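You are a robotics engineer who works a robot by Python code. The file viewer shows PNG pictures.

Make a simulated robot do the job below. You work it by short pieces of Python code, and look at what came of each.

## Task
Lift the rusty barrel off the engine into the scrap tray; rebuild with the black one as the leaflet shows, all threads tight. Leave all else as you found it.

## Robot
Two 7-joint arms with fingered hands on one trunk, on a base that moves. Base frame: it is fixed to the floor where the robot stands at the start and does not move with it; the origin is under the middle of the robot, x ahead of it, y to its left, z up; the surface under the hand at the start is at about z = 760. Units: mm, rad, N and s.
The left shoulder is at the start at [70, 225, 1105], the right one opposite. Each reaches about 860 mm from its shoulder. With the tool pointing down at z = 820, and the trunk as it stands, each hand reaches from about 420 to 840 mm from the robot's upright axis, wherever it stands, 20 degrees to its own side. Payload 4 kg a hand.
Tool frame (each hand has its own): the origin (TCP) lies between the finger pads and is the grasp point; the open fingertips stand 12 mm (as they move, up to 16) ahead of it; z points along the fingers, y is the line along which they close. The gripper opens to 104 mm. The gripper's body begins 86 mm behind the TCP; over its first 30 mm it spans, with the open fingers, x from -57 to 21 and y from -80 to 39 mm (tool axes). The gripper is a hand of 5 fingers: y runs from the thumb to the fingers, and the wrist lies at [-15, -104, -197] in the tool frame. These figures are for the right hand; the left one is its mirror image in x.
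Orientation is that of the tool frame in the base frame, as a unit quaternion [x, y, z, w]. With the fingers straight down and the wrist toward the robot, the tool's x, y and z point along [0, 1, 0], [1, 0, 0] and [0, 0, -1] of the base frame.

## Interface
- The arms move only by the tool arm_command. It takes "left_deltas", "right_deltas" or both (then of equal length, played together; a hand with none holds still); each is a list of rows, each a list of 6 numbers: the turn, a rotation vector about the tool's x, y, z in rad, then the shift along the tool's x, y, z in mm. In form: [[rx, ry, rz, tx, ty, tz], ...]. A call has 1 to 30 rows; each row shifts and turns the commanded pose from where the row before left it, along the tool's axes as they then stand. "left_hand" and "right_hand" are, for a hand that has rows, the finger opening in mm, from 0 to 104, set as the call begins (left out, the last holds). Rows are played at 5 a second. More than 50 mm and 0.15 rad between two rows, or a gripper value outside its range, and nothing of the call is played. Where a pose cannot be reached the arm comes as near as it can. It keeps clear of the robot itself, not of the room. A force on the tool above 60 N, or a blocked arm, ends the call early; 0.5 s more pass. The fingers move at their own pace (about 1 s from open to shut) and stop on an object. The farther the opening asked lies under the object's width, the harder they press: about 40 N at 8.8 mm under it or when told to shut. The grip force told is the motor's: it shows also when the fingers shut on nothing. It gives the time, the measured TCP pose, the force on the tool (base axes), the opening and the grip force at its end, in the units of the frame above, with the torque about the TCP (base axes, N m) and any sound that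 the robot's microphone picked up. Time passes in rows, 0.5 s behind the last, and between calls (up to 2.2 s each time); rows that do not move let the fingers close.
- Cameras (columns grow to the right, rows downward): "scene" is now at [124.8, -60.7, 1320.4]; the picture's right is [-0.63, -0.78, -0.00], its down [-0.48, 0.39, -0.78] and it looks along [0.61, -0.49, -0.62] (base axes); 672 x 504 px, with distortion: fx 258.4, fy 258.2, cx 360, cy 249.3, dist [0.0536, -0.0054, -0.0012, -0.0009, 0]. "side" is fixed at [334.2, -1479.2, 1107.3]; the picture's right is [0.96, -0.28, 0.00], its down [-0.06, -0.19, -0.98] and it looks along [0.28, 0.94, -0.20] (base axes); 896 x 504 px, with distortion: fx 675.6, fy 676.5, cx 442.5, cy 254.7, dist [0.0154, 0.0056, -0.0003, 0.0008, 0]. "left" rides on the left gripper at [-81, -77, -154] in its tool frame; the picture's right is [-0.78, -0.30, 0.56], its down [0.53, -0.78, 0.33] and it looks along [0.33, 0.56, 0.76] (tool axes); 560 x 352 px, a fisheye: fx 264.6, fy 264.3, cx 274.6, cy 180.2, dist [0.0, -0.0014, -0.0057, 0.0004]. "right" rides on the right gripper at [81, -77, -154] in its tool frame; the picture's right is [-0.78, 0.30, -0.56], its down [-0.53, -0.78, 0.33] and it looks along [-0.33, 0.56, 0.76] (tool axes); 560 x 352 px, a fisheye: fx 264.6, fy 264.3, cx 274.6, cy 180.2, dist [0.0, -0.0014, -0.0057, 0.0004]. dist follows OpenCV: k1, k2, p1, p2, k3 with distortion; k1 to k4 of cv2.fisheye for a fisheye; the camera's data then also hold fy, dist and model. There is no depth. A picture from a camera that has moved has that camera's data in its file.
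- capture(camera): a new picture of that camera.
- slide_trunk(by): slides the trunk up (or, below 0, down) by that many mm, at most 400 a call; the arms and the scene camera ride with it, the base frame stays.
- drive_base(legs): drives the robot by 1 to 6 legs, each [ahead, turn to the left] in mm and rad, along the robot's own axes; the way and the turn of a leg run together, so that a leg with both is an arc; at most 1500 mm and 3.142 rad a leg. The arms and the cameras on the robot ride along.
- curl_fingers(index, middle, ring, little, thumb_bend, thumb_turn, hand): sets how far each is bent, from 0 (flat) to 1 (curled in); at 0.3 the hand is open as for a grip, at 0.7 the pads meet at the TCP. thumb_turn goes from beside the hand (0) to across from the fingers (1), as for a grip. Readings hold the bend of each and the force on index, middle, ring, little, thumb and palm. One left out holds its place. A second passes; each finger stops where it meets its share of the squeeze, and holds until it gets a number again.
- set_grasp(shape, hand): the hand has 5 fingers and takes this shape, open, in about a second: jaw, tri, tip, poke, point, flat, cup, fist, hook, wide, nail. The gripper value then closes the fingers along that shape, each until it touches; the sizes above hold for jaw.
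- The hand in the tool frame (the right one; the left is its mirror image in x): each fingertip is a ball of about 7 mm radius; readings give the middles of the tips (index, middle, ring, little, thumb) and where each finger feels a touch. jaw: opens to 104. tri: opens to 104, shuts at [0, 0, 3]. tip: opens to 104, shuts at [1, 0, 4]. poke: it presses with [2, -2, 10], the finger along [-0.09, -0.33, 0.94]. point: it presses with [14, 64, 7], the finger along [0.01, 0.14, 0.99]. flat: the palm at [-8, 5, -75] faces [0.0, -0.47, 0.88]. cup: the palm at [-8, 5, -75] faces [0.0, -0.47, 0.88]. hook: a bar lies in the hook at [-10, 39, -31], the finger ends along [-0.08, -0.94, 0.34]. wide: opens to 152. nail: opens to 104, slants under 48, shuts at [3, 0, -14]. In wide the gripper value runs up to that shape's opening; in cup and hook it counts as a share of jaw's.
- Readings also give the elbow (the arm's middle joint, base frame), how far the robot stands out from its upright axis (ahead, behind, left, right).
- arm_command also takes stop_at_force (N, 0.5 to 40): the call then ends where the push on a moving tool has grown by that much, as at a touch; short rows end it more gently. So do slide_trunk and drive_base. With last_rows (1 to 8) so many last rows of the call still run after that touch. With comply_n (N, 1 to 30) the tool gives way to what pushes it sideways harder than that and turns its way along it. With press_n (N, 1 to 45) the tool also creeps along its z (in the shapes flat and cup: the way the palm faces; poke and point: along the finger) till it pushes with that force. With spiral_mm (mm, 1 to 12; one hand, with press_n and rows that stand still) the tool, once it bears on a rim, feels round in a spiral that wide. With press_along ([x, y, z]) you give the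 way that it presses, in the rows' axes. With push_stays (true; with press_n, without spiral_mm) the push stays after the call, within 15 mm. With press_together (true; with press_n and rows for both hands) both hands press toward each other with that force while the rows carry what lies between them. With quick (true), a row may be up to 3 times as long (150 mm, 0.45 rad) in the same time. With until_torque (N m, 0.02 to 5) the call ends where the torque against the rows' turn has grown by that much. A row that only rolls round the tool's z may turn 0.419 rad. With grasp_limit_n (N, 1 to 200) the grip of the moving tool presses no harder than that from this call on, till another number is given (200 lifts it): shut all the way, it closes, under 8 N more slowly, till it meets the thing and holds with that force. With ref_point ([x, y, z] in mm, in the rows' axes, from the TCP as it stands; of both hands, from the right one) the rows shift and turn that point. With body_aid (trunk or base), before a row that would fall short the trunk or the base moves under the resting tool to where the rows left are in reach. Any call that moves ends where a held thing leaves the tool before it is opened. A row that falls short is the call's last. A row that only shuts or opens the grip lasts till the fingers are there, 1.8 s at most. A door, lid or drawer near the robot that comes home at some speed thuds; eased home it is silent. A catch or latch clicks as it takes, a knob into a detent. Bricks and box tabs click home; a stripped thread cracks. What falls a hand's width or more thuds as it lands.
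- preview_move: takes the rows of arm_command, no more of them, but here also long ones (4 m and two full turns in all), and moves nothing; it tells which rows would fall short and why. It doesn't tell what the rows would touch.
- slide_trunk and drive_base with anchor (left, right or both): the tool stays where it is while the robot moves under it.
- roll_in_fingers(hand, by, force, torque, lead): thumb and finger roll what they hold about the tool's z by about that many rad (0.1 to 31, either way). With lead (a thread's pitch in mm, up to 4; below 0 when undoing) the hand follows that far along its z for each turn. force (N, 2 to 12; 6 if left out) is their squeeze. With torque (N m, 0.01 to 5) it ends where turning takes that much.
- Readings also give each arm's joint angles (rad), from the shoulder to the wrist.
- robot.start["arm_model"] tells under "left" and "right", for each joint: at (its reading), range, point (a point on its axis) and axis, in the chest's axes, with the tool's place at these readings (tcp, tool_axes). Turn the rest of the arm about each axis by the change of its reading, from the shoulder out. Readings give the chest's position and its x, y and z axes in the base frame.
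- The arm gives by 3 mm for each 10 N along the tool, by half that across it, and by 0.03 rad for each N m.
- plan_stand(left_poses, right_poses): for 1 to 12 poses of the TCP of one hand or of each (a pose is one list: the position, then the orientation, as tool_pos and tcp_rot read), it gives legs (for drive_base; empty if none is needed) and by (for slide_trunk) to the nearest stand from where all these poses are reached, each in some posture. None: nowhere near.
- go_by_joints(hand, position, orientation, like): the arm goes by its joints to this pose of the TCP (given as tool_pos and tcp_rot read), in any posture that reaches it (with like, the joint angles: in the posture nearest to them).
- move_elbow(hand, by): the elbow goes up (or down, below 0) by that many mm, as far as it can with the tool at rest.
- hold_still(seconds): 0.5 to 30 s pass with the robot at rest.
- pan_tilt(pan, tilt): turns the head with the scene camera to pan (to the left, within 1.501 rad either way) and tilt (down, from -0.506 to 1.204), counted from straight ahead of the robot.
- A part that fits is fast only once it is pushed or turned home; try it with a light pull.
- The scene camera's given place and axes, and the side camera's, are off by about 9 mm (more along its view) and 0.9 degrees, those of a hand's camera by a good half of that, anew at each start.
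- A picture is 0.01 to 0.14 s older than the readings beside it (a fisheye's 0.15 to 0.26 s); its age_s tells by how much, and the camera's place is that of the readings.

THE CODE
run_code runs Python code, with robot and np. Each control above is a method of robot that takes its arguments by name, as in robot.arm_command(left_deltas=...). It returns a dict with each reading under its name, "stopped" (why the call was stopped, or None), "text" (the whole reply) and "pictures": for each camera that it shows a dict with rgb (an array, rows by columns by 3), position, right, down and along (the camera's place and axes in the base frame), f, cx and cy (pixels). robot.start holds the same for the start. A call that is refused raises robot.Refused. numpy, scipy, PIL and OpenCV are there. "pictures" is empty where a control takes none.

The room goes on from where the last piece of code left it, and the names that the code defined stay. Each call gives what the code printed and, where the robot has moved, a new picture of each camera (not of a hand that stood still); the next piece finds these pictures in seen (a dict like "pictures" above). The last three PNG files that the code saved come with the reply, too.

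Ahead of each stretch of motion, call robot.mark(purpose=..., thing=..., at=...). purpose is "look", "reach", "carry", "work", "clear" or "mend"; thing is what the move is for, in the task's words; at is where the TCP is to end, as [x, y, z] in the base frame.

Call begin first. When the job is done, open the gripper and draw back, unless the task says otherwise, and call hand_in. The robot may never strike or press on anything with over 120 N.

Request:
begin()

```text
The code runs in /workdir/runs/start0.
time_s: 0.0
left_tool_pos: [606.7, -76.1, 1129.0]
left_tcp_rot: [0.707, 0.707, 0.0, 0.001]
left_ft_force: [-0.1, 0.4, 0.3]
left_moment: [0.02, 0.0, -0.01]
left_finger_gap: 103.8
left_gripper_force: 0.0
left_shape: jaw
left_bend: [0.3, 0.3, 0.3, 0.3, 0.3, 0.97]
left_finger forces: [0.0, 0.0, 0.0, 0.1, 0.0, 0.1]
left_fingertips: [[-6.0, 57.6, 2.7], [11.2, 59.4, 3.9], [28.2, 59.8, -0.1], [43.4, 56.9, -19.2], [-0.6, -58.6, 2.0]]
left_joint angles: [1.525, -0.265, -0.602, 1.127, 0.33, -1.977, 0.721]
left_elbow: [387.8, 126.9, 1107.4]
right_tool_pos: [319.2, -488.4, 1087.7]
right_tcp_rot: [0.707, 0.707, 0.0, 0.0]
right_ft_force: [-0.2, -0.8, 0.0]
right_moment: [0.01, -0.01, 0.01]
right_finger_gap: 103.6
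right_gripper_force: 0.1
right_shape: jaw
right_bend: [0.3, 0.3, 0.3, 0.3, 0.3, 0.97]
right_finger forces: [0.0, 0.0, 0.0, 0.0, 0.0, 0.0]
right_fingertips: [[6.7, 58.3, 2.3], [-10.6, 58.7, 3.5], [-28.5, 58.6, 0.2], [-43.4, 57.3, -19.0], [0.3, -58.2, 1.7]]
right_joint angles: [-0.14, 1.237, 1.173, 2.07, 1.527, -1.995, 0.206]
right_elbow: [64.0, -541.8, 1014.9]
trunk travel left (down, up): [-600.0, 340.0]
robot x, y, heading: [0.7, 0.1, 0.001]
stands out: [682.0, 270.0, 308.0, 605.0]
chest position: [-0.0, 0.1, 1105.1]
chest axes: [[1.0, 0.0, -0.0002], [0.0, 1.0, 0.0003], [0.0002, -0.0003, 1.0]]
head pan, tilt: [-0.681, 0.672]
at 0 s; pictures: scene, right, left, side
```

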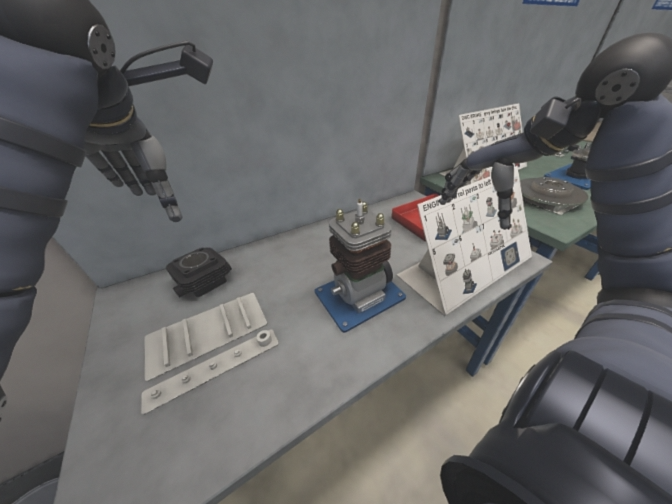

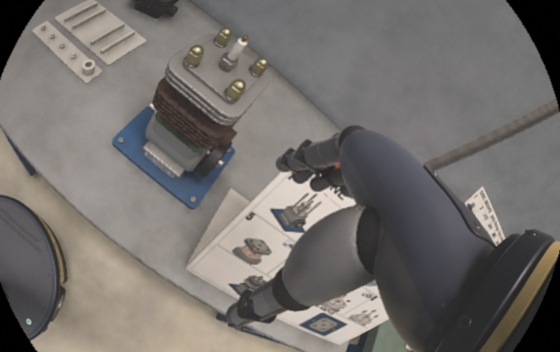

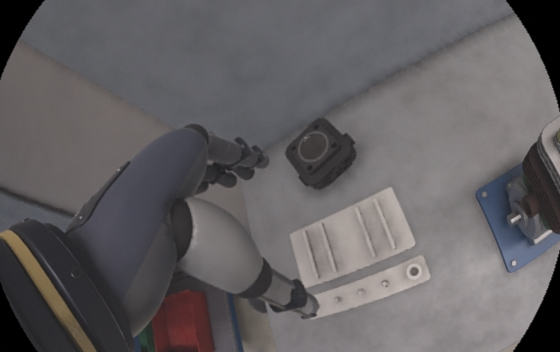

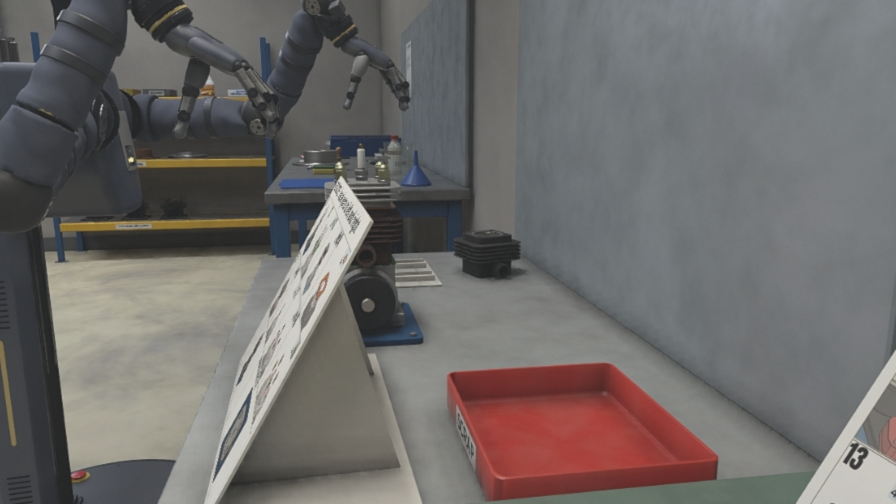

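```python
import numpy as np, cv2
from PIL import Image
st=robot.start
print(st.keys())
for k,v in st['pictures'].items():
    print(k,{a:(b if a!='rgb' else b.shape) for a,b in v.items()})
print(st['arm_model'])
def crop(p,box,s,name):
    im=Image.fromarray(p['rgb']).crop(box)
    im=im.resize((im.width*s,im.height*s),Image.LANCZOS); im.save(name)
P=st['pictures']
crop(P['scene'],(400,150,560,330),6,'a.png')
crop(P['scene'],(300,180,430,340),6,'b.png')
crop(P['right'],(100,10,400,352),3,'c.png')
```

```text
dict_keys(['stopped', 'text', 'time_s', 'left_tool_pos', 'left_tcp_rot', 'left_ft_force', 'left_moment', 'left_finger_gap', 'left_gripper_force', 'left_shape', 'left_bend', 'left_finger forces', 'left_fingertips', 'left_joint angles', 'left_elbow', 'right_tool_pos', 'right_tcp_rot', 'right_ft_force', 'right_moment', 'right_finger_gap', 'right_gripper_force', 'right_shape', 'right_bend', 'right_finger forces', 'right_fingertips', 'right_joint angles', 'right_elbow', 'trunk travel left (down, up)', 'robot x, y, heading', 'stands out', 'chest position', 'chest axes', 'head pan, tilt', 'pictures', 'arm_model'])
scene {'position': array([ 124.8,  -60.7, 1320.4]), 'right': array([-6.289e-01, -7.775e-01, -1.000e-04]), 'down': array([-0.4844,  0.3919, -0.7822]), 'along': array([ 0.6082, -0.4918, -0.623 ]), 'f': 258.4, 'cx': 360.0, 'cy': 249.3, 'fy': 258.2, 'dist': array([ 0.0536, -0.0054, -0.0012, -0.0009,  0.    ]), 'model': 'radial', 'age_s': 0.025, 'rgb': (504, 672, 3)}
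right {'position': array([ 241.3, -409.3, 1239.8]), 'right': array([ 0.2952, -0.7761,  0.5573]), 'down': array([-0.7771, -0.5344, -0.3325]), 'along': array([ 0.5559, -0.3348, -0.7609]), 'f': 264.6, 'cx': 274.6, 'cy': 180.2, 'fy': 264.3, 'dist': array([ 0.    , -0.0014, -0.0057,  0.0004]), 'model': 'fisheye', 'age_s': 0.215, 'rgb': (352, 560, 3)}
left {'position': array([ 530.2, -157.8, 1282.3]), 'right': array([-0.2963, -0.7759, -0.557 ]), 'down': array([-0.7764,  0.5352, -0.3326]), 'along': array([ 0.5562,  0.3338, -0.761 ]), 'f': 264.6, 'cx': 274.6, 'cy': 180.2, 'fy': 264.3, 'dist': array([ 0.    , -0.0014, -0.0057,  0.0004]), 'model': 'fisheye', 'age_s': 0.231, 'rgb': (352, 560, 3)}
side {'position': array([  334.2, -1479.2,  1107.3]), 'right': array([ 0.9597, -0.2811,  0.    ]), 'down': array([-0.0569, -0.1942, -0.9793]), 'along': array([ 0.2753,  0.9398, -0.2024]), 'f': 675.6, 'cx': 442.5, 'cy': 254.7, 'fy': 676.5, 'dist': array([ 0.0154,  0.0056, -0.0003,  0.0008,  0.    ]), 'model': 'radial', 'age_s': 0.053, 'rgb': (504, 896, 3)}
{'left': {'at': [1.52472, -0.26564, -0.60144, 1.12783, 0.33022, -1.97763, 0.7203], 'range': [[-1.15192, 2.96706], [-0.40143, 2.56563], [-2.56563, 2.56563], [0.03491, 2.51327], [-2.86234, 2.86234], [-2.00713, 2.00713], [-3.00197, 3.00197]], 'point': [[69.8, 155.3, 0.0], [69.8, 225.3, 0.0], [165.3, 199.3, -4.4], [385.7, 127.7, 2.0], [435.1, 67.6, 66.7], [501.2, -60.1, 220.9], [534.3, -60.1, 176.9]], 'axis': [[0.0, -1.0, 0.0003], [0.0459, 0.0003, 0.9989], [-0.9639, 0.2626, 0.0442], [-0.2422, -0.7958, -0.5551], [-0.3133, 0.6056, -0.7315], [-0.5269, -0.7517, -0.3967], [-0.6016, 0.0002, 0.7988]], 'slides': [False, False, False, False, False, False, False], 'tcp': [605.6, -75.1, 23.6], 'tool_axes': [[0.0, 1.0, -0.0002], [1.0, 0.0, -0.0003], [-0.0003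, -0.0002, -1.0]]}, 'right': {'at': [-0.13998, 1.23726, 1.17338, 2.06996, 1.52751, -1.99456, 0.20682], 'range': [[-1.15192, 2.96706], [-0.40143, 2.56563], [-2.56563, 2.56563], [0.03491, 2.51327], [-2.86234, 2.86234], [-2.00713, 2.00713], [-3.00197, 3.00197]], 'point': [[69.8, -154.7, 0.1], [69.8, -224.7, 0.1], [65.3, -318.3, -31.9], [64.9, -542.6, -90.6], [115.0, -543.5, -2.7], [213.0, -504.0, 179.7], [246.1, -504.0, 135.8]], 'axis': [[0.0, -1.0, 0.0003], [-0.9902, 0.0, 0.1394], [-0.0457, -0.945, -0.324], [-0.8621, -0.1266, 0.4907], [0.465, 0.1874, 0.8653], [0.164, -0.9787, 0.1238], [0.6019, -0.0001, -0.7986]], 'slides': [False, False, False, False, False, False, False], 'tcp': [317.5, -489.0, -17.6], 'tool_axes': [[0.0, 1.0, -0.0002], [1.0, 0.0, 0.0001], [0.0001, -0.0002, -1.0]]}}
at 0 s; pictures: a.png, b.png, c.png
```

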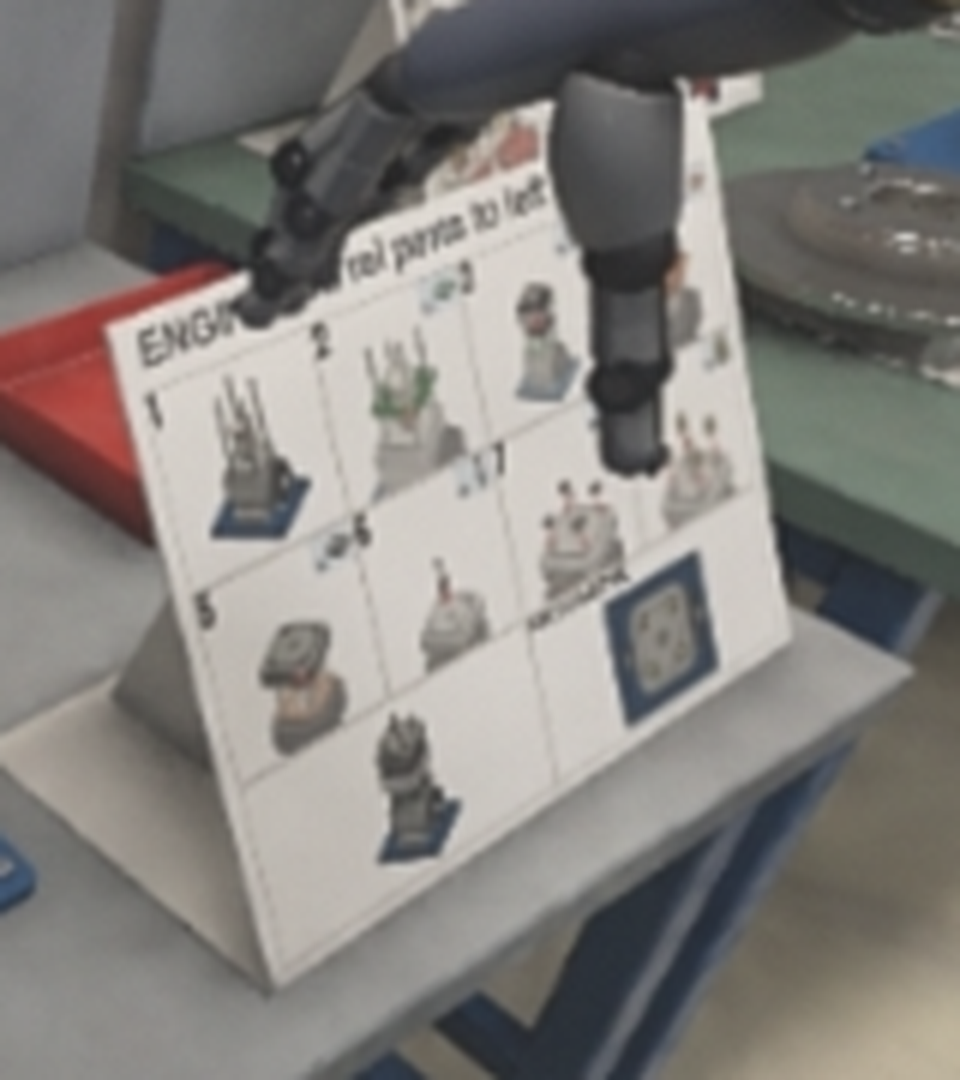

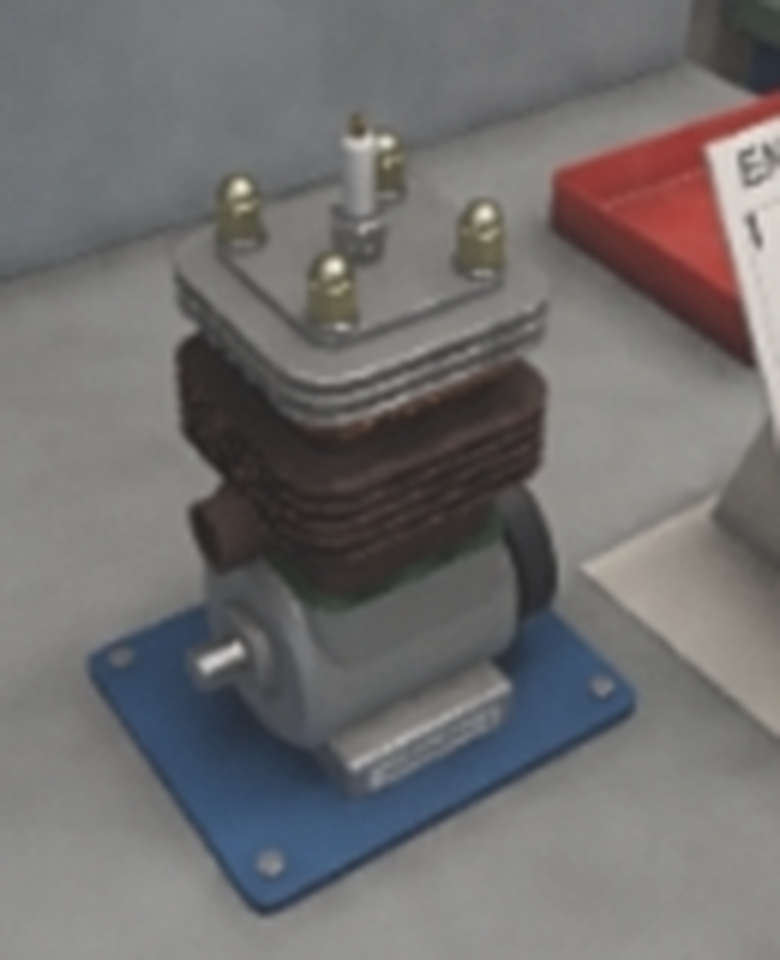

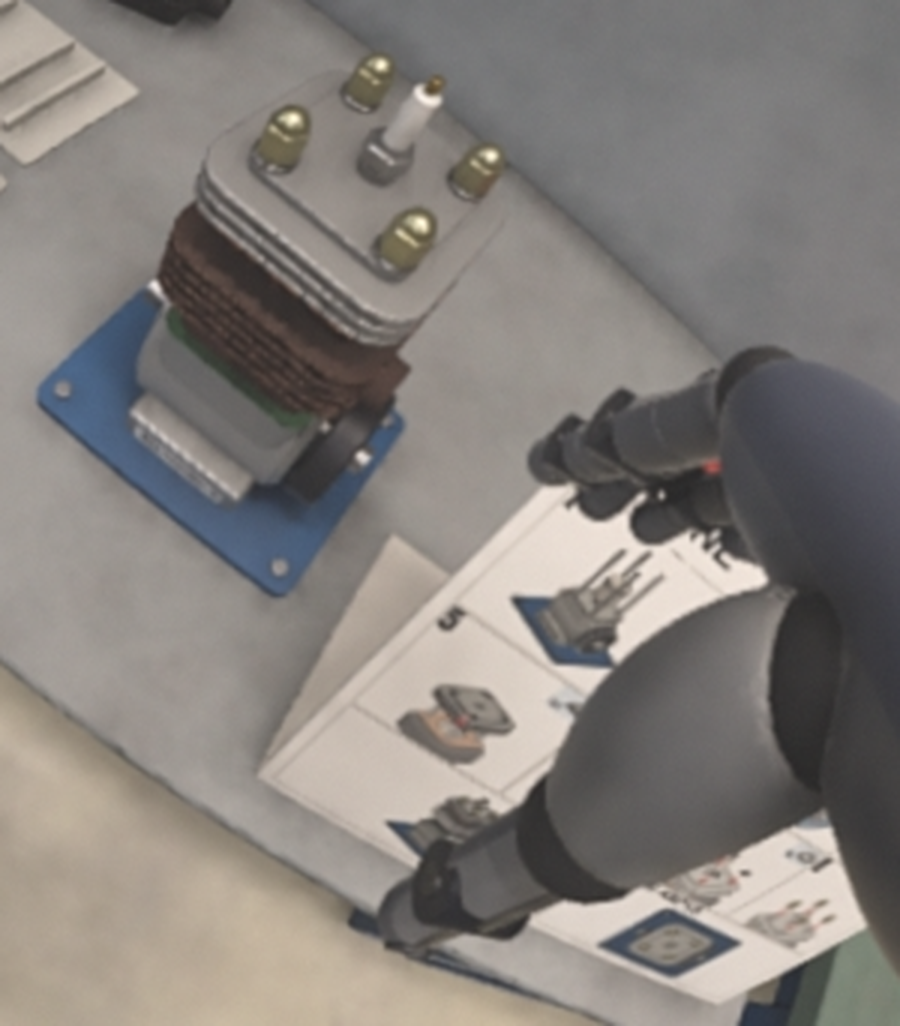

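```python
from scipy.spatial.transform import Rotation as Rot
def Kof(p): return np.array([[p['f'],0,p['cx']],[0,p.get('fy',p['f']),p['cy']],[0,0,1.]])
def Rof(p):
    M=np.array([p['right'],p['down'],p['along']],float)
    u,s,vt=np.linalg.svd(M); return u@vt
def ray(p,uv):
    uv=np.array(uv,float).reshape(-1,1,2)
    if p['model']=='fisheye': n=cv2.fisheye.undistortPoints(uv,Kof(p),np.array(p['dist'],float))
    else: n=cv2.undistortPointsIter(uv,Kof(p),np.array(p['dist'],float),None,None,(3,100,1e-9))
    n=n.reshape(-1,2); d=np.c_[n,np.ones(len(n))]@Rof(p)
    d/=np.linalg.norm(d,axis=1)[:,None]
    return d[0] if len(d)==1 else d
def proj(p,X):
    X=np.array(X,float).reshape(-1,3); c=(X-p['position'])@Rof(p).T
    if p['model']=='fisheye': uv,_=cv2.fisheye.projectPoints(c.reshape(-1,1,3),np.zeros(3),np.zeros(3),Kof(p),np.array(p['dist'],float))
    else: uv,_=cv2.projectPoints(c,np.zeros(3),np.zeros(3),Kof(p),np.array(p['dist'],float))
    uv=uv.reshape(-1,2); return uv[0] if len(uv)==1 else uv
def onz(p,uv,z):
    d=ray(p,uv); return p['position']+d*(z-p['position'][2])/d[2]
def tri(obs):
    A=np.zeros((3,3));b=np.zeros(3)
    for p,uv in obs:
        d=ray(p,uv);M=np.eye(3)-np.outer(d,d);A+=M;b+=M@p['position']
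    X=np.linalg.solve(A,b)
    return X,[np.round(proj(p,X)-np.array(uv),1) for p,uv in obs]
def crop(p,box,s,name,grid=0,pts=None):
    rgb=p['rgb'] if isinstance(p,dict) else p
    im=np.array(Image.fromarray(rgb).crop(box).resize(((box[2]-box[0])*s,(box[3]-box[1])*s),Image.BICUBIC)).copy()
    f=lambda u,v:(int(round((u-box[0]+.5)*s-.5)),int(round((v-box[1]+.5)*s-.5)))
    if grid:
        for u in range(-(-box[0]//grid)*grid,box[2],grid):
            x=f(u,0)[0];cv2.line(im,(x,0),(x,12),(255,255,0),1);cv2.putText(im,str(u),(x+2,22),0,.4,(255,255,0),1)
            for v in range(-(-box[1]//grid)*grid,box[3],grid): cv2.circle(im,f(u,v),1,(0,255,255),-1)
        for v in range(-(-box[1]//grid)*grid,box[3],grid):
            y=f(0,v)[1];cv2.line(im,(0,y),(12,y),(255,255,0),1);cv2.putText(im,str(v),(14,y+4),0,.4,(255,255,0),1)
    if pts is not None:
        for u,v in np.array(pts).reshape(-1,2): cv2.circle(im,f(u,v),2,(255,0,255),-1)
    Image.fromarray(im).save(name)
np.set_printoptions(precision=2,suppress=True,linewidth=160)
S0=P
crop(P['side'],(310,130,450,360),5,'a.png',10)
crop(P['left'],(270,100,440,330),5,'b.png',10)
crop(P['scene'],(130,235,290,420),6,'c.png',10)
```

```text
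at 0 s; pictures: a.png, b.png, c.png
```

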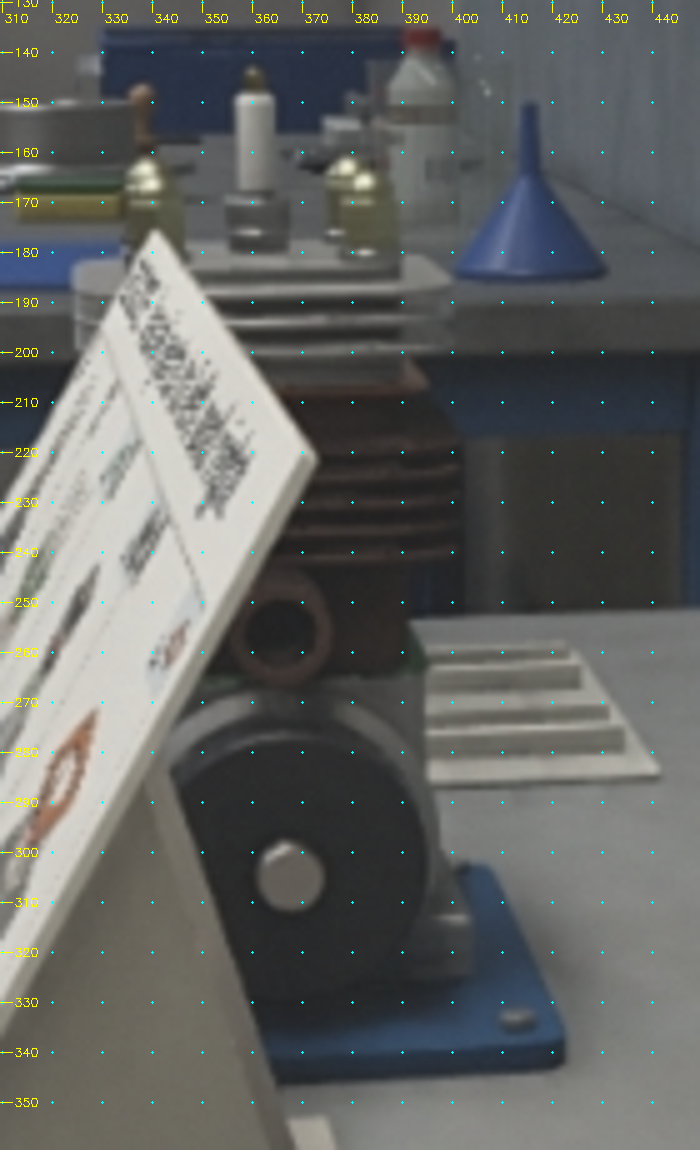

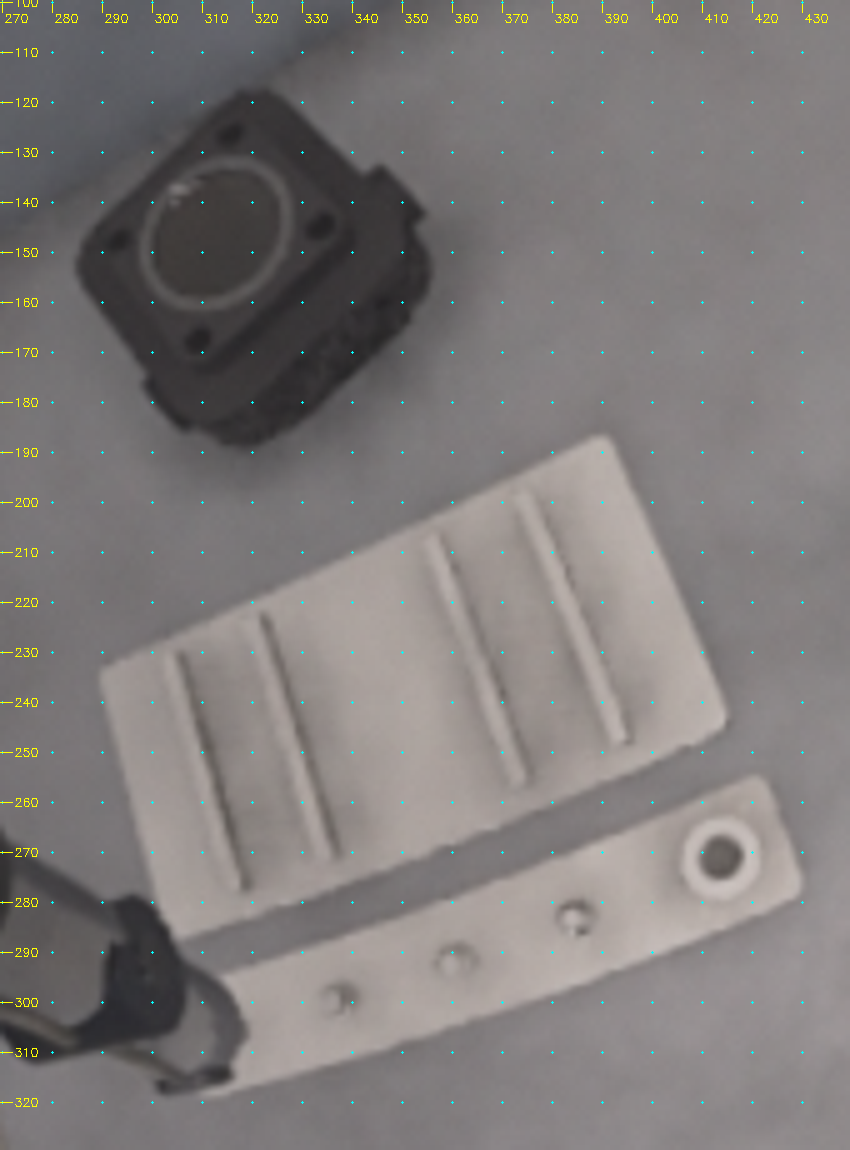

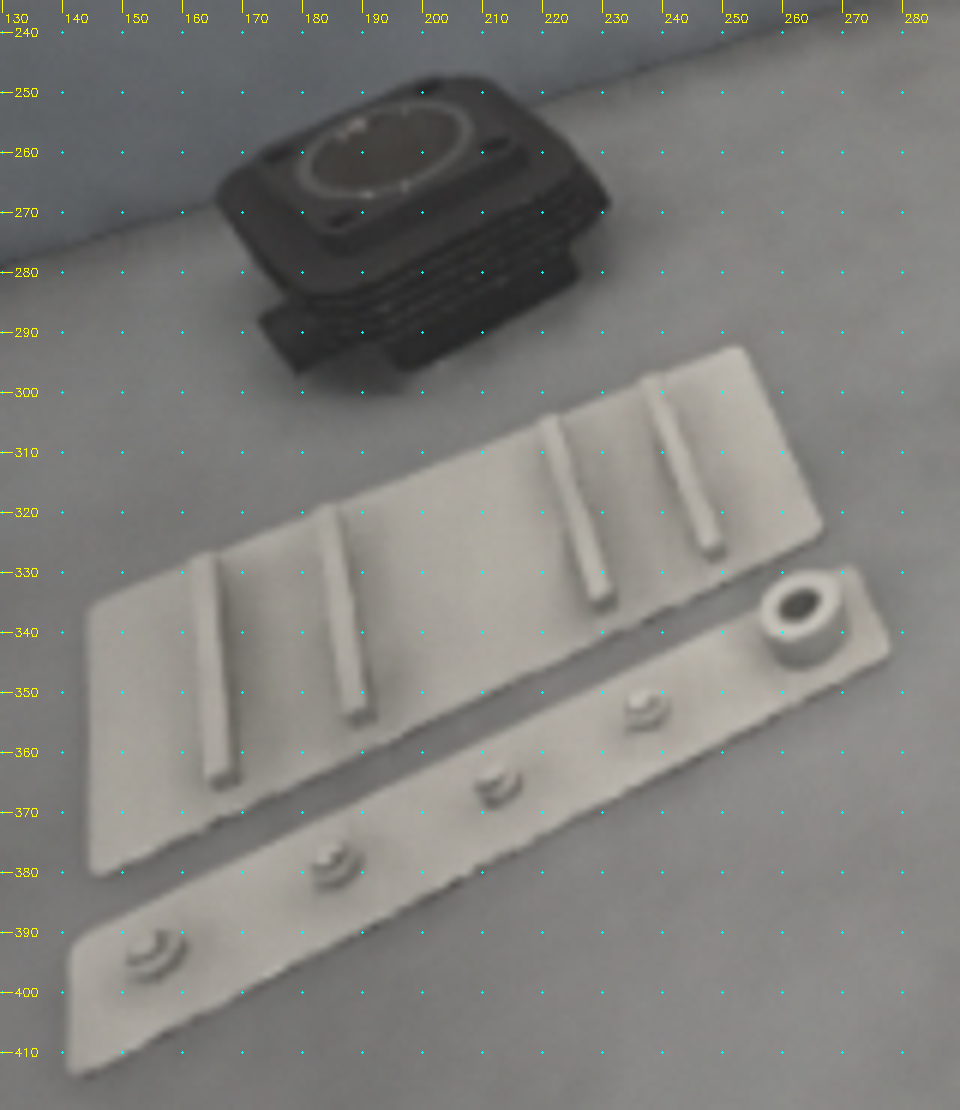

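```python
def cap(cam,n=6):
    ps=[]
    for i in range(n):
        r=robot.capture(camera=cam); ps.append(r['pictures'][cam])
    p=dict(ps[-1]); p['rgb']=np.clip(np.mean([q['rgb'].astype(float) for q in ps],0)+.5,0,255).astype(np.uint8)
    return p
A0={c:cap(c) for c in ['scene','right','left','side']}
r=robot.capture(camera='scene'); print(r['text'])
crop(A0['scene'],(320,190,400,270),12,'a.png',10)
crop(A0['right'],(155,15,285,135),8,'b.png',10)
crop(A0['side'],(320,135,410,215),10,'c.png',10)
```

```text
taken
at 0 s; pictures: a.png, b.png, c.png
```

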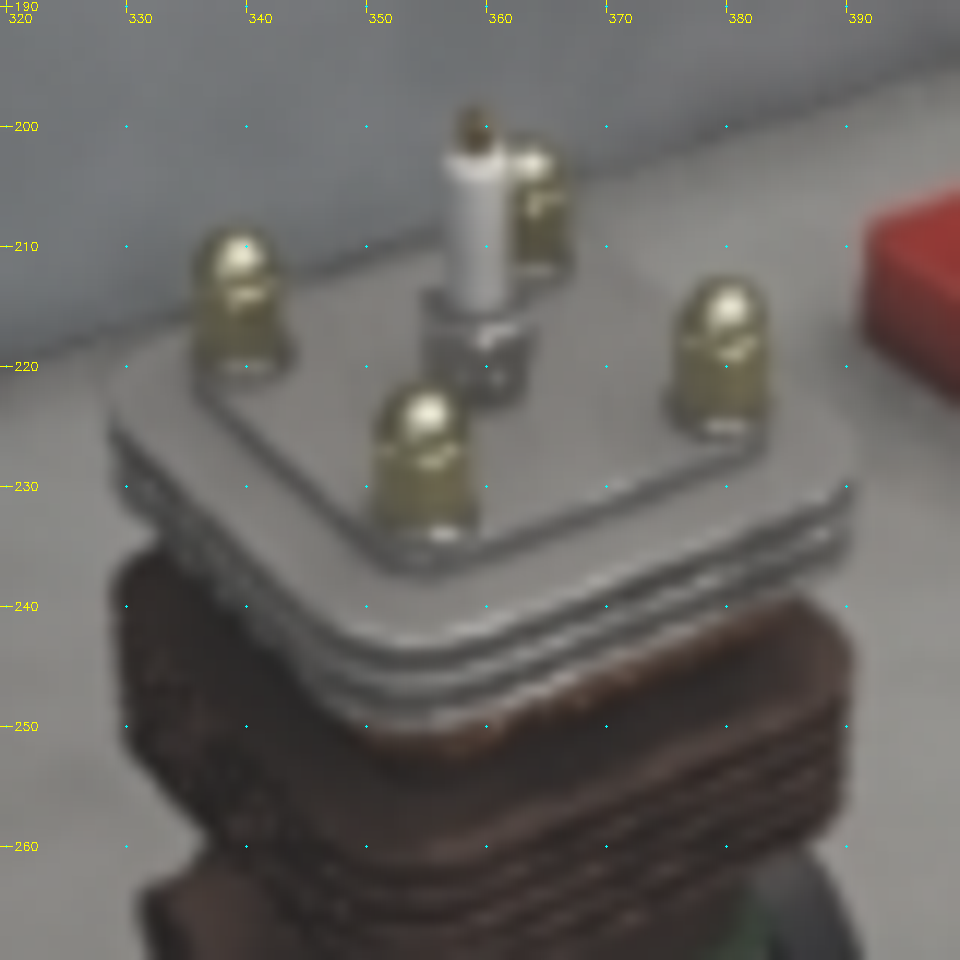

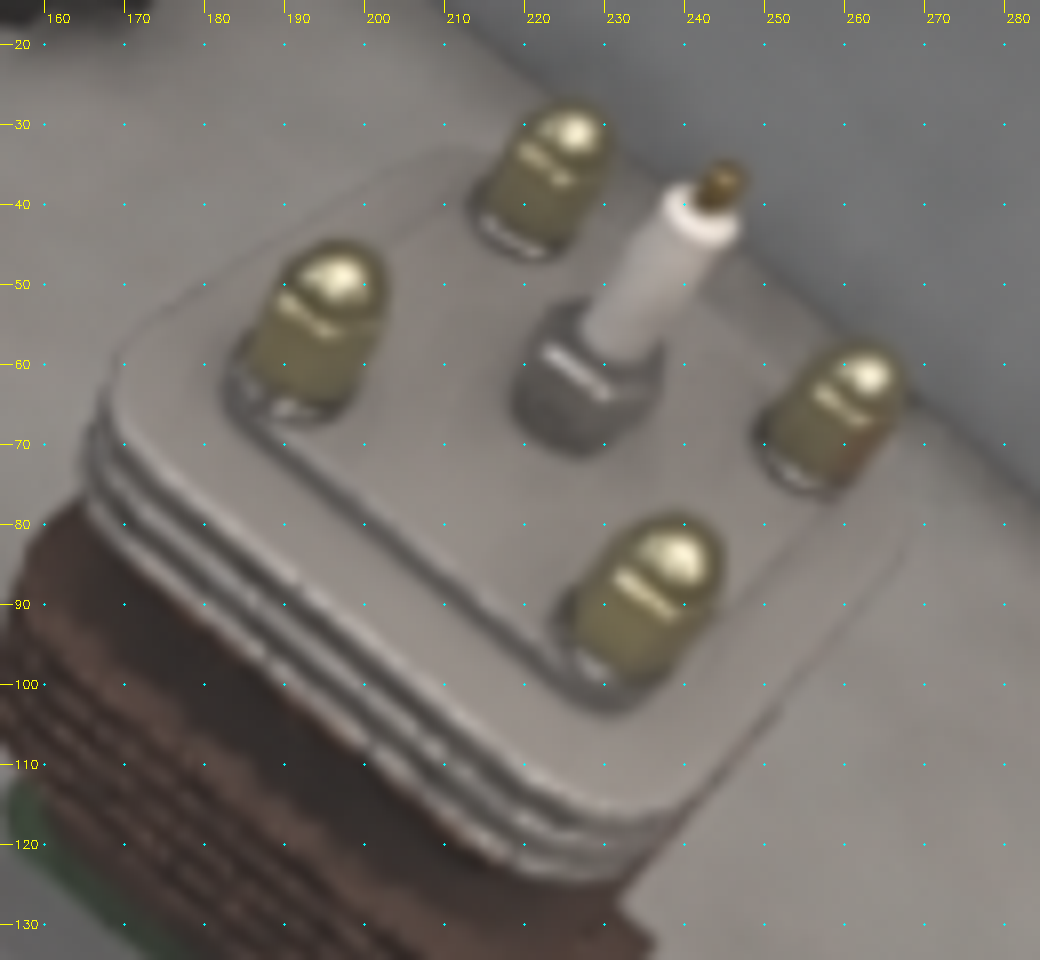

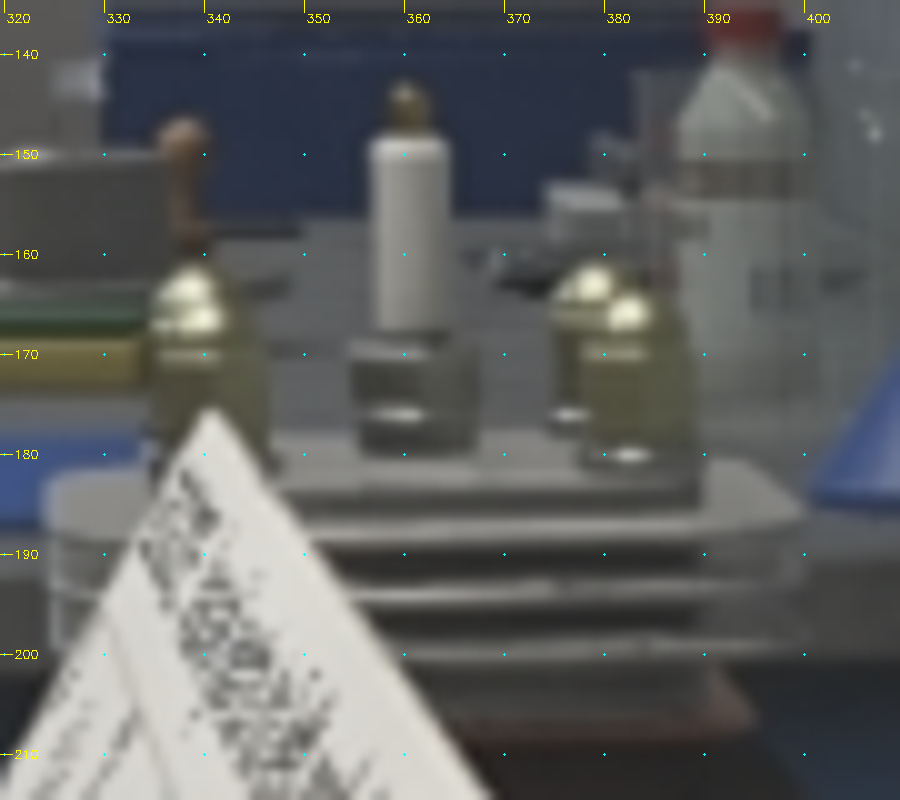

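```python
sc,rt,lf,sd=A0['scene'],A0['right'],A0['left'],A0['side']
O={'NL':[(354.7,225.2),(196.2,50.7),(339,165)],'FL':[(339.3,212.2),(225,32.5),(379,164.7)],'NR':[(379.7,216.3),(238,85.3),(341,168)],'FR':[(363.3,204),(262,62.7),(383,168)],'tip':[(359,199.5),(245,36.5),(360.5,143.5)]}
for k,v in O.items():
    print(k,tri([(sc,v[0]),(rt,v[1])]),tri([(sc,v[0]),(rt,v[1]),(sd,v[2])]))
print('socket',tri([(sc,(262.8,335.5)),(lf,(413.5,271))]),tri([(sc,(262.8,335.5)),(lf,(413.5,271)),(rt,(88.5,65.5))]))
for a,b in [((237,352),(384.5,283)),((212,364.5),(360.5,292)),((185,377.5),(337,299))]: print('peg',tri([(sc,a),(lf,b)]))
for a,b in [((253,292.5),(390.5,186.5)),((267,323),(415,244)),((144,335.5),(289.5,234))]: print('mat',tri([(sc,a),(lf,b)]))
for a,b in [((186,271),(309,167.5)),((212,258.7),(333.5,144.5)),((201,249.2),(315.5,126.3)),((176,260.3),(293.5,147.7))]: print('hole',tri([(sc,a),(lf,b)]))
print('leaf TL',tri([(sc,(417.5,204.5)),(sd,(340.5,175.5))]))
print('leaf BL',tri([(sc,(445.5,315)),(rt,(186,268))]))
print('leaf BR',tri([(sc,(532,256.5)),(rt,(339,343.5))]))
print('leaf TR',onz(sd,(373,222),985))
for uv in [(448,373),(612,363),(717,458),(497,476)]: print('tray',onz(sd,uv,795))
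crop(sc,(380,140,580,340),5,'a.png',20)
crop(sd,(180,160,740,504),2,'b.png',20)
```

```text
NL (array([ 497.08, -345.74, 1016.23]), [array([-0.5, -1. ]), array([-1.1,  1.6])]) (array([ 488.93, -343.87, 1023.42]), [array([ 1.1, -2. ]), array([-3.6, -0.1]), array([1.1, 1.3])])
FL (array([ 565.05, -353.28, 1015.88]), [array([-0.6, -1.5]), array([-1.6,  2. ])]) (array([ 555.02, -351.01, 1023.23]), [array([ 1. , -2.3]), array([-3.8,  0.2]), array([1. , 1.2])])
NR (array([ 493.64, -415.64, 1012.9 ]), [array([-0.4, -0.8]), array([-1. ,  1.3])]) (array([ 482.71, -410.9 , 1023.01]), [array([ 1.5, -2.1]), array([-3.8, -0.9]), array([1.1, 1.7])])
FR (array([ 562.28, -423.55, 1013.8 ]), [array([-0.4, -1.2]), array([-1.4,  1.7])]) (array([ 548.79, -418.32, 1023.26]), [array([ 1.5, -2. ]), array([-4. , -0.3]), array([1.4, 1. ])])
tip (array([ 529.47, -383.75, 1052.91]), [array([-0.5, -1.6]), array([-1.8,  2.1])]) (array([ 519.65, -380.77, 1059.81]), [array([ 1.3, -2.4]), array([-4.1, -0. ]), array([1.1, 1.3])])
socket (array([ 561.07, -116.78,  753.78]), [array([ 3.8, -1.4]), array([-4.3,  1.4])]) (array([ 556.49, -114.54,  766.51]), [array([ 2.5, -2.6]), array([-5.,  4.]), array([1.4, 1.5])])
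peg (array([568.51, -53.61, 738.28]), [array([ 3.9, -1.2]), array([-4. ,  1.1])])
peg (array([574.07,  -0.36, 737.21]), [array([ 4.2, -1.1]), array([-3.9,  0.9])])
peg (array([581.67,  52.79, 735.57]), [array([ 4.1, -0.9]), array([-3.3,  0.6])])
mat (array([ 749.52, -156.87,  719.36]), [array([ 3.4, -1. ]), array([-4.1,  1.6])])
mat (array([ 609.42, -142.46,  729.46]), [array([ 3.4, -1.3]), array([-4.1,  1.5])])
mat (array([782.45, 112.72, 715.06]), [array([ 3.4, -0.2]), array([-2.6,  0.3])])
hole (array([860.18, -28.74, 801.31]), [array([ 3.3, -0. ]), array([-3.3,  0.7])])
hole (array([ 875.49, -101.3 ,  799.35]), [array([ 3.5, -0.3]), array([-3.8,  1.1])])
hole (array([955.33, -87.5 , 792.89]), [array([ 3. , -0.1]), array([-3.2,  0.8])])
hole (array([937.94, -15.59, 795.86]), [array([2.8, 0.2]), array([-2.7,  0.4])])
leaf TL (array([ 465.36, -510.61, 1021.56]), [array([-0.2, -0.6]), array([-0.7,  0.8])])
leaf BL (array([ 322.19, -523.41,  735.11]), [array([0.6, 0.3]), array([ 0.1, -0.9])])
leaf BR (array([ 292.33, -989.98,  718.15]), [array([ 2.2, -0.1]), array([-0.8, -2. ])])
leaf TR [ 475.64 -707.7   985.  ]
tray [ 562.53 -723.83  795.  ]
tray [ 774.9  -749.71  795.  ]
tray [ 741.56 -994.98  795.  ]
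tray [ 533.88 -968.62  795.  ]
at 0 s; pictures: a.png, b.png
```

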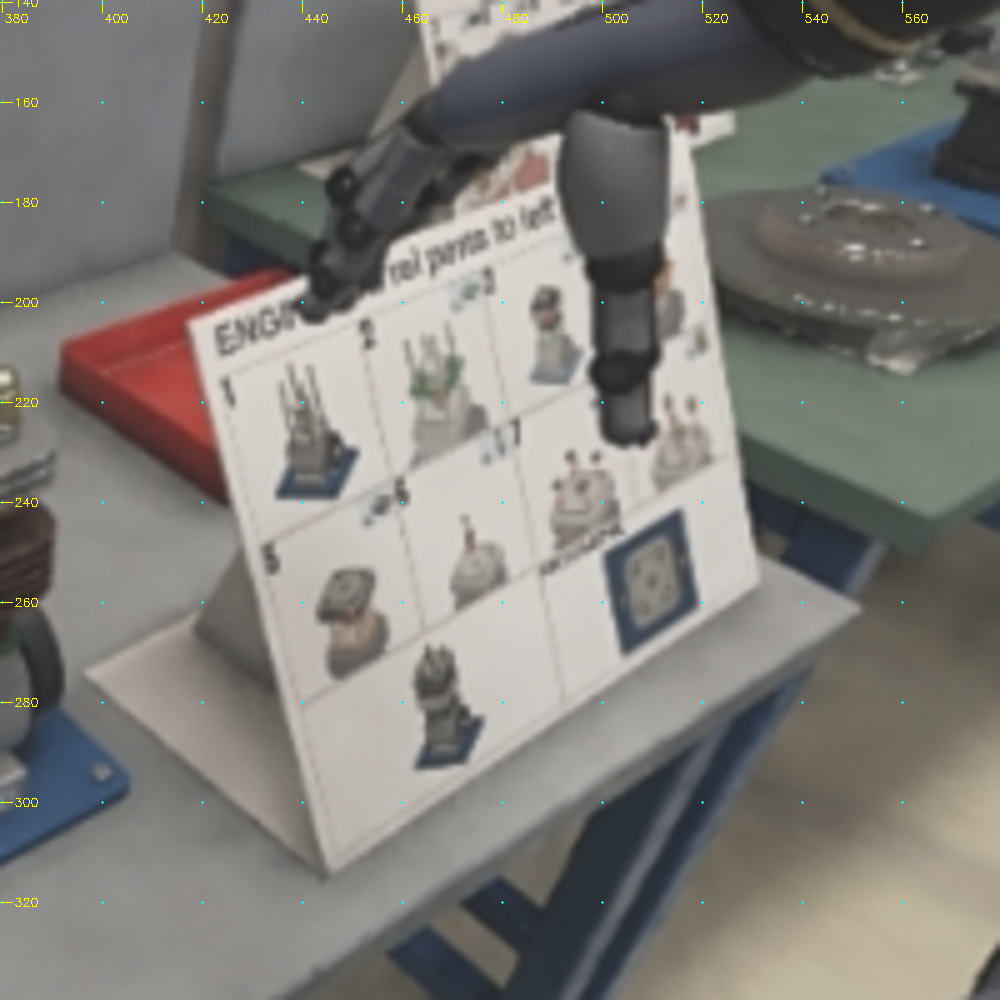

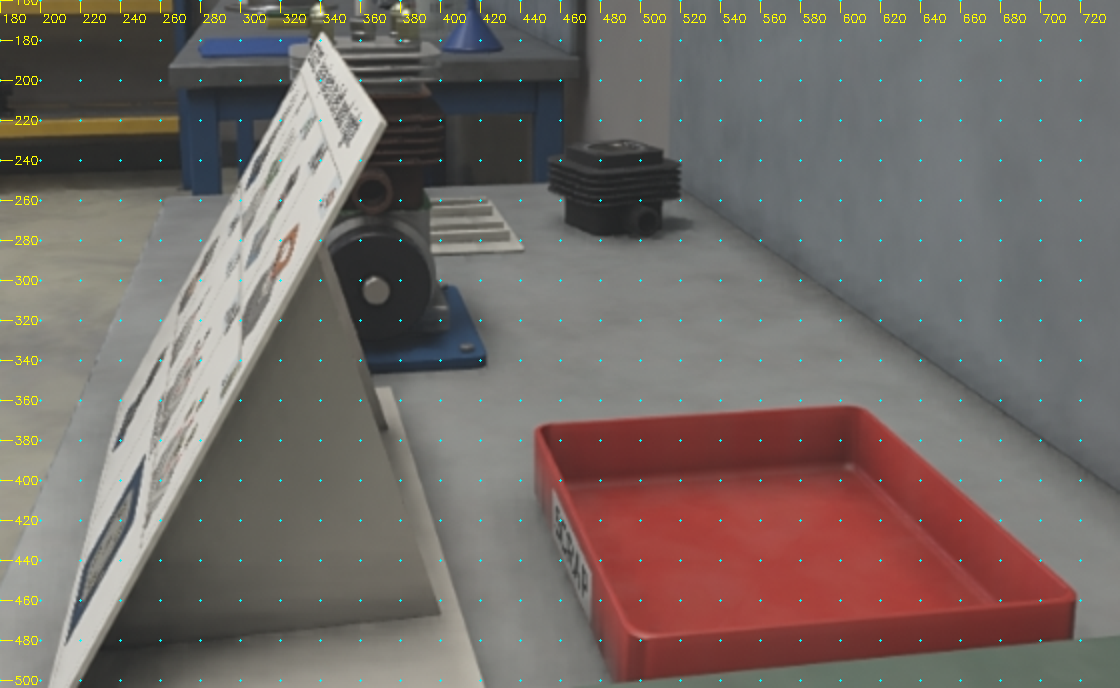

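```python
crop(rt,(25,0,185,95),7,'a.png',10)
crop(rt,(105,100,245,215),8,'b.png',10)
crop(lf,(465,105,560,280),6,'c.png',10)
```

```text
at 0 s; pictures: a.png, b.png, c.png
```

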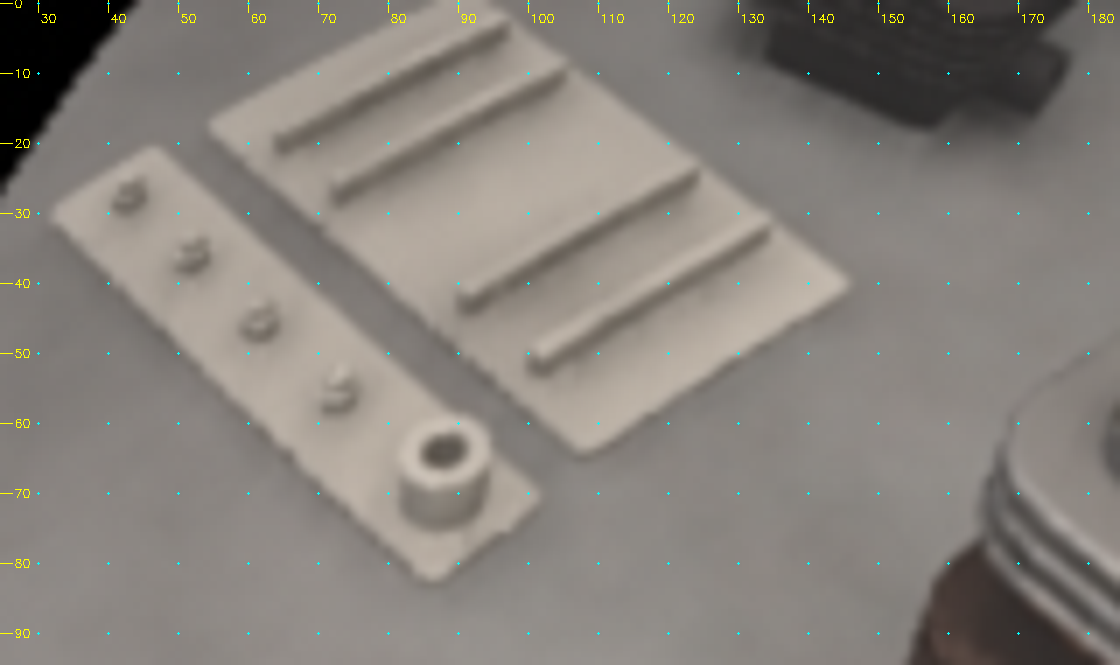

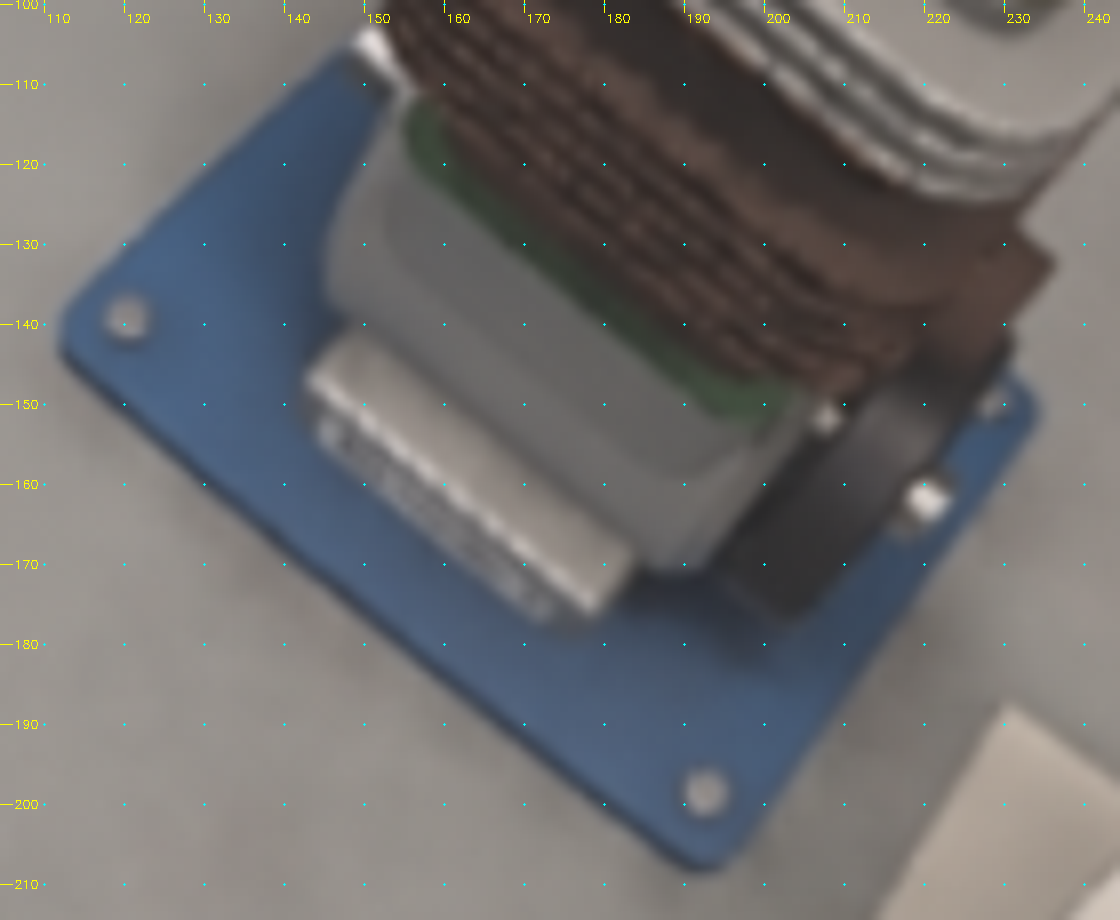

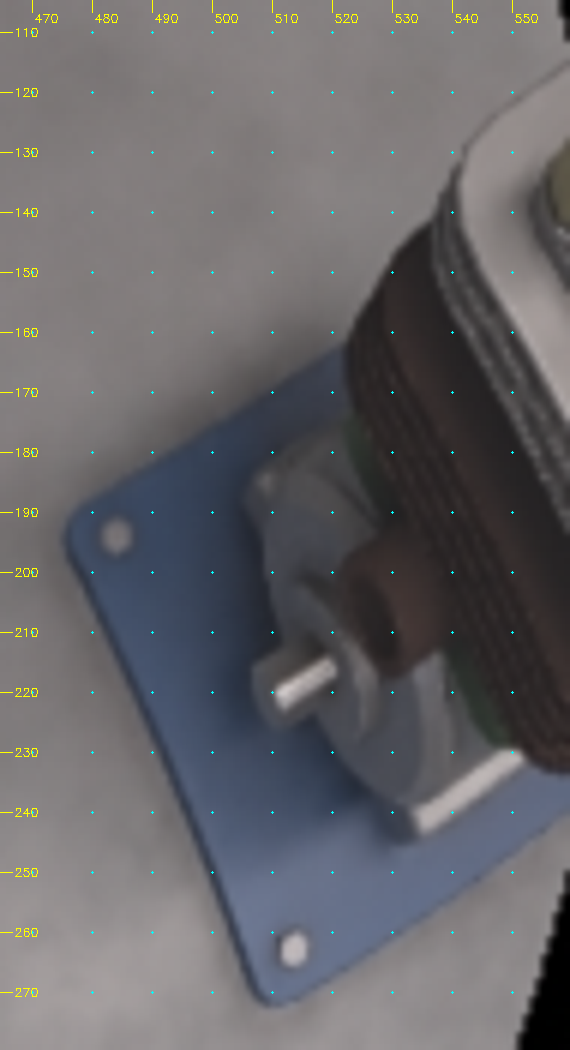

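```python
crop(sc,(308,240,412,336),10,'a.png',10)
crop(sd,(390,220,530,295),8,'b.png',10)
crop(lf,(278,110,362,196),12,'c.png',10)
```

```text
at 0 s; pictures: a.png, b.png, c.png
```

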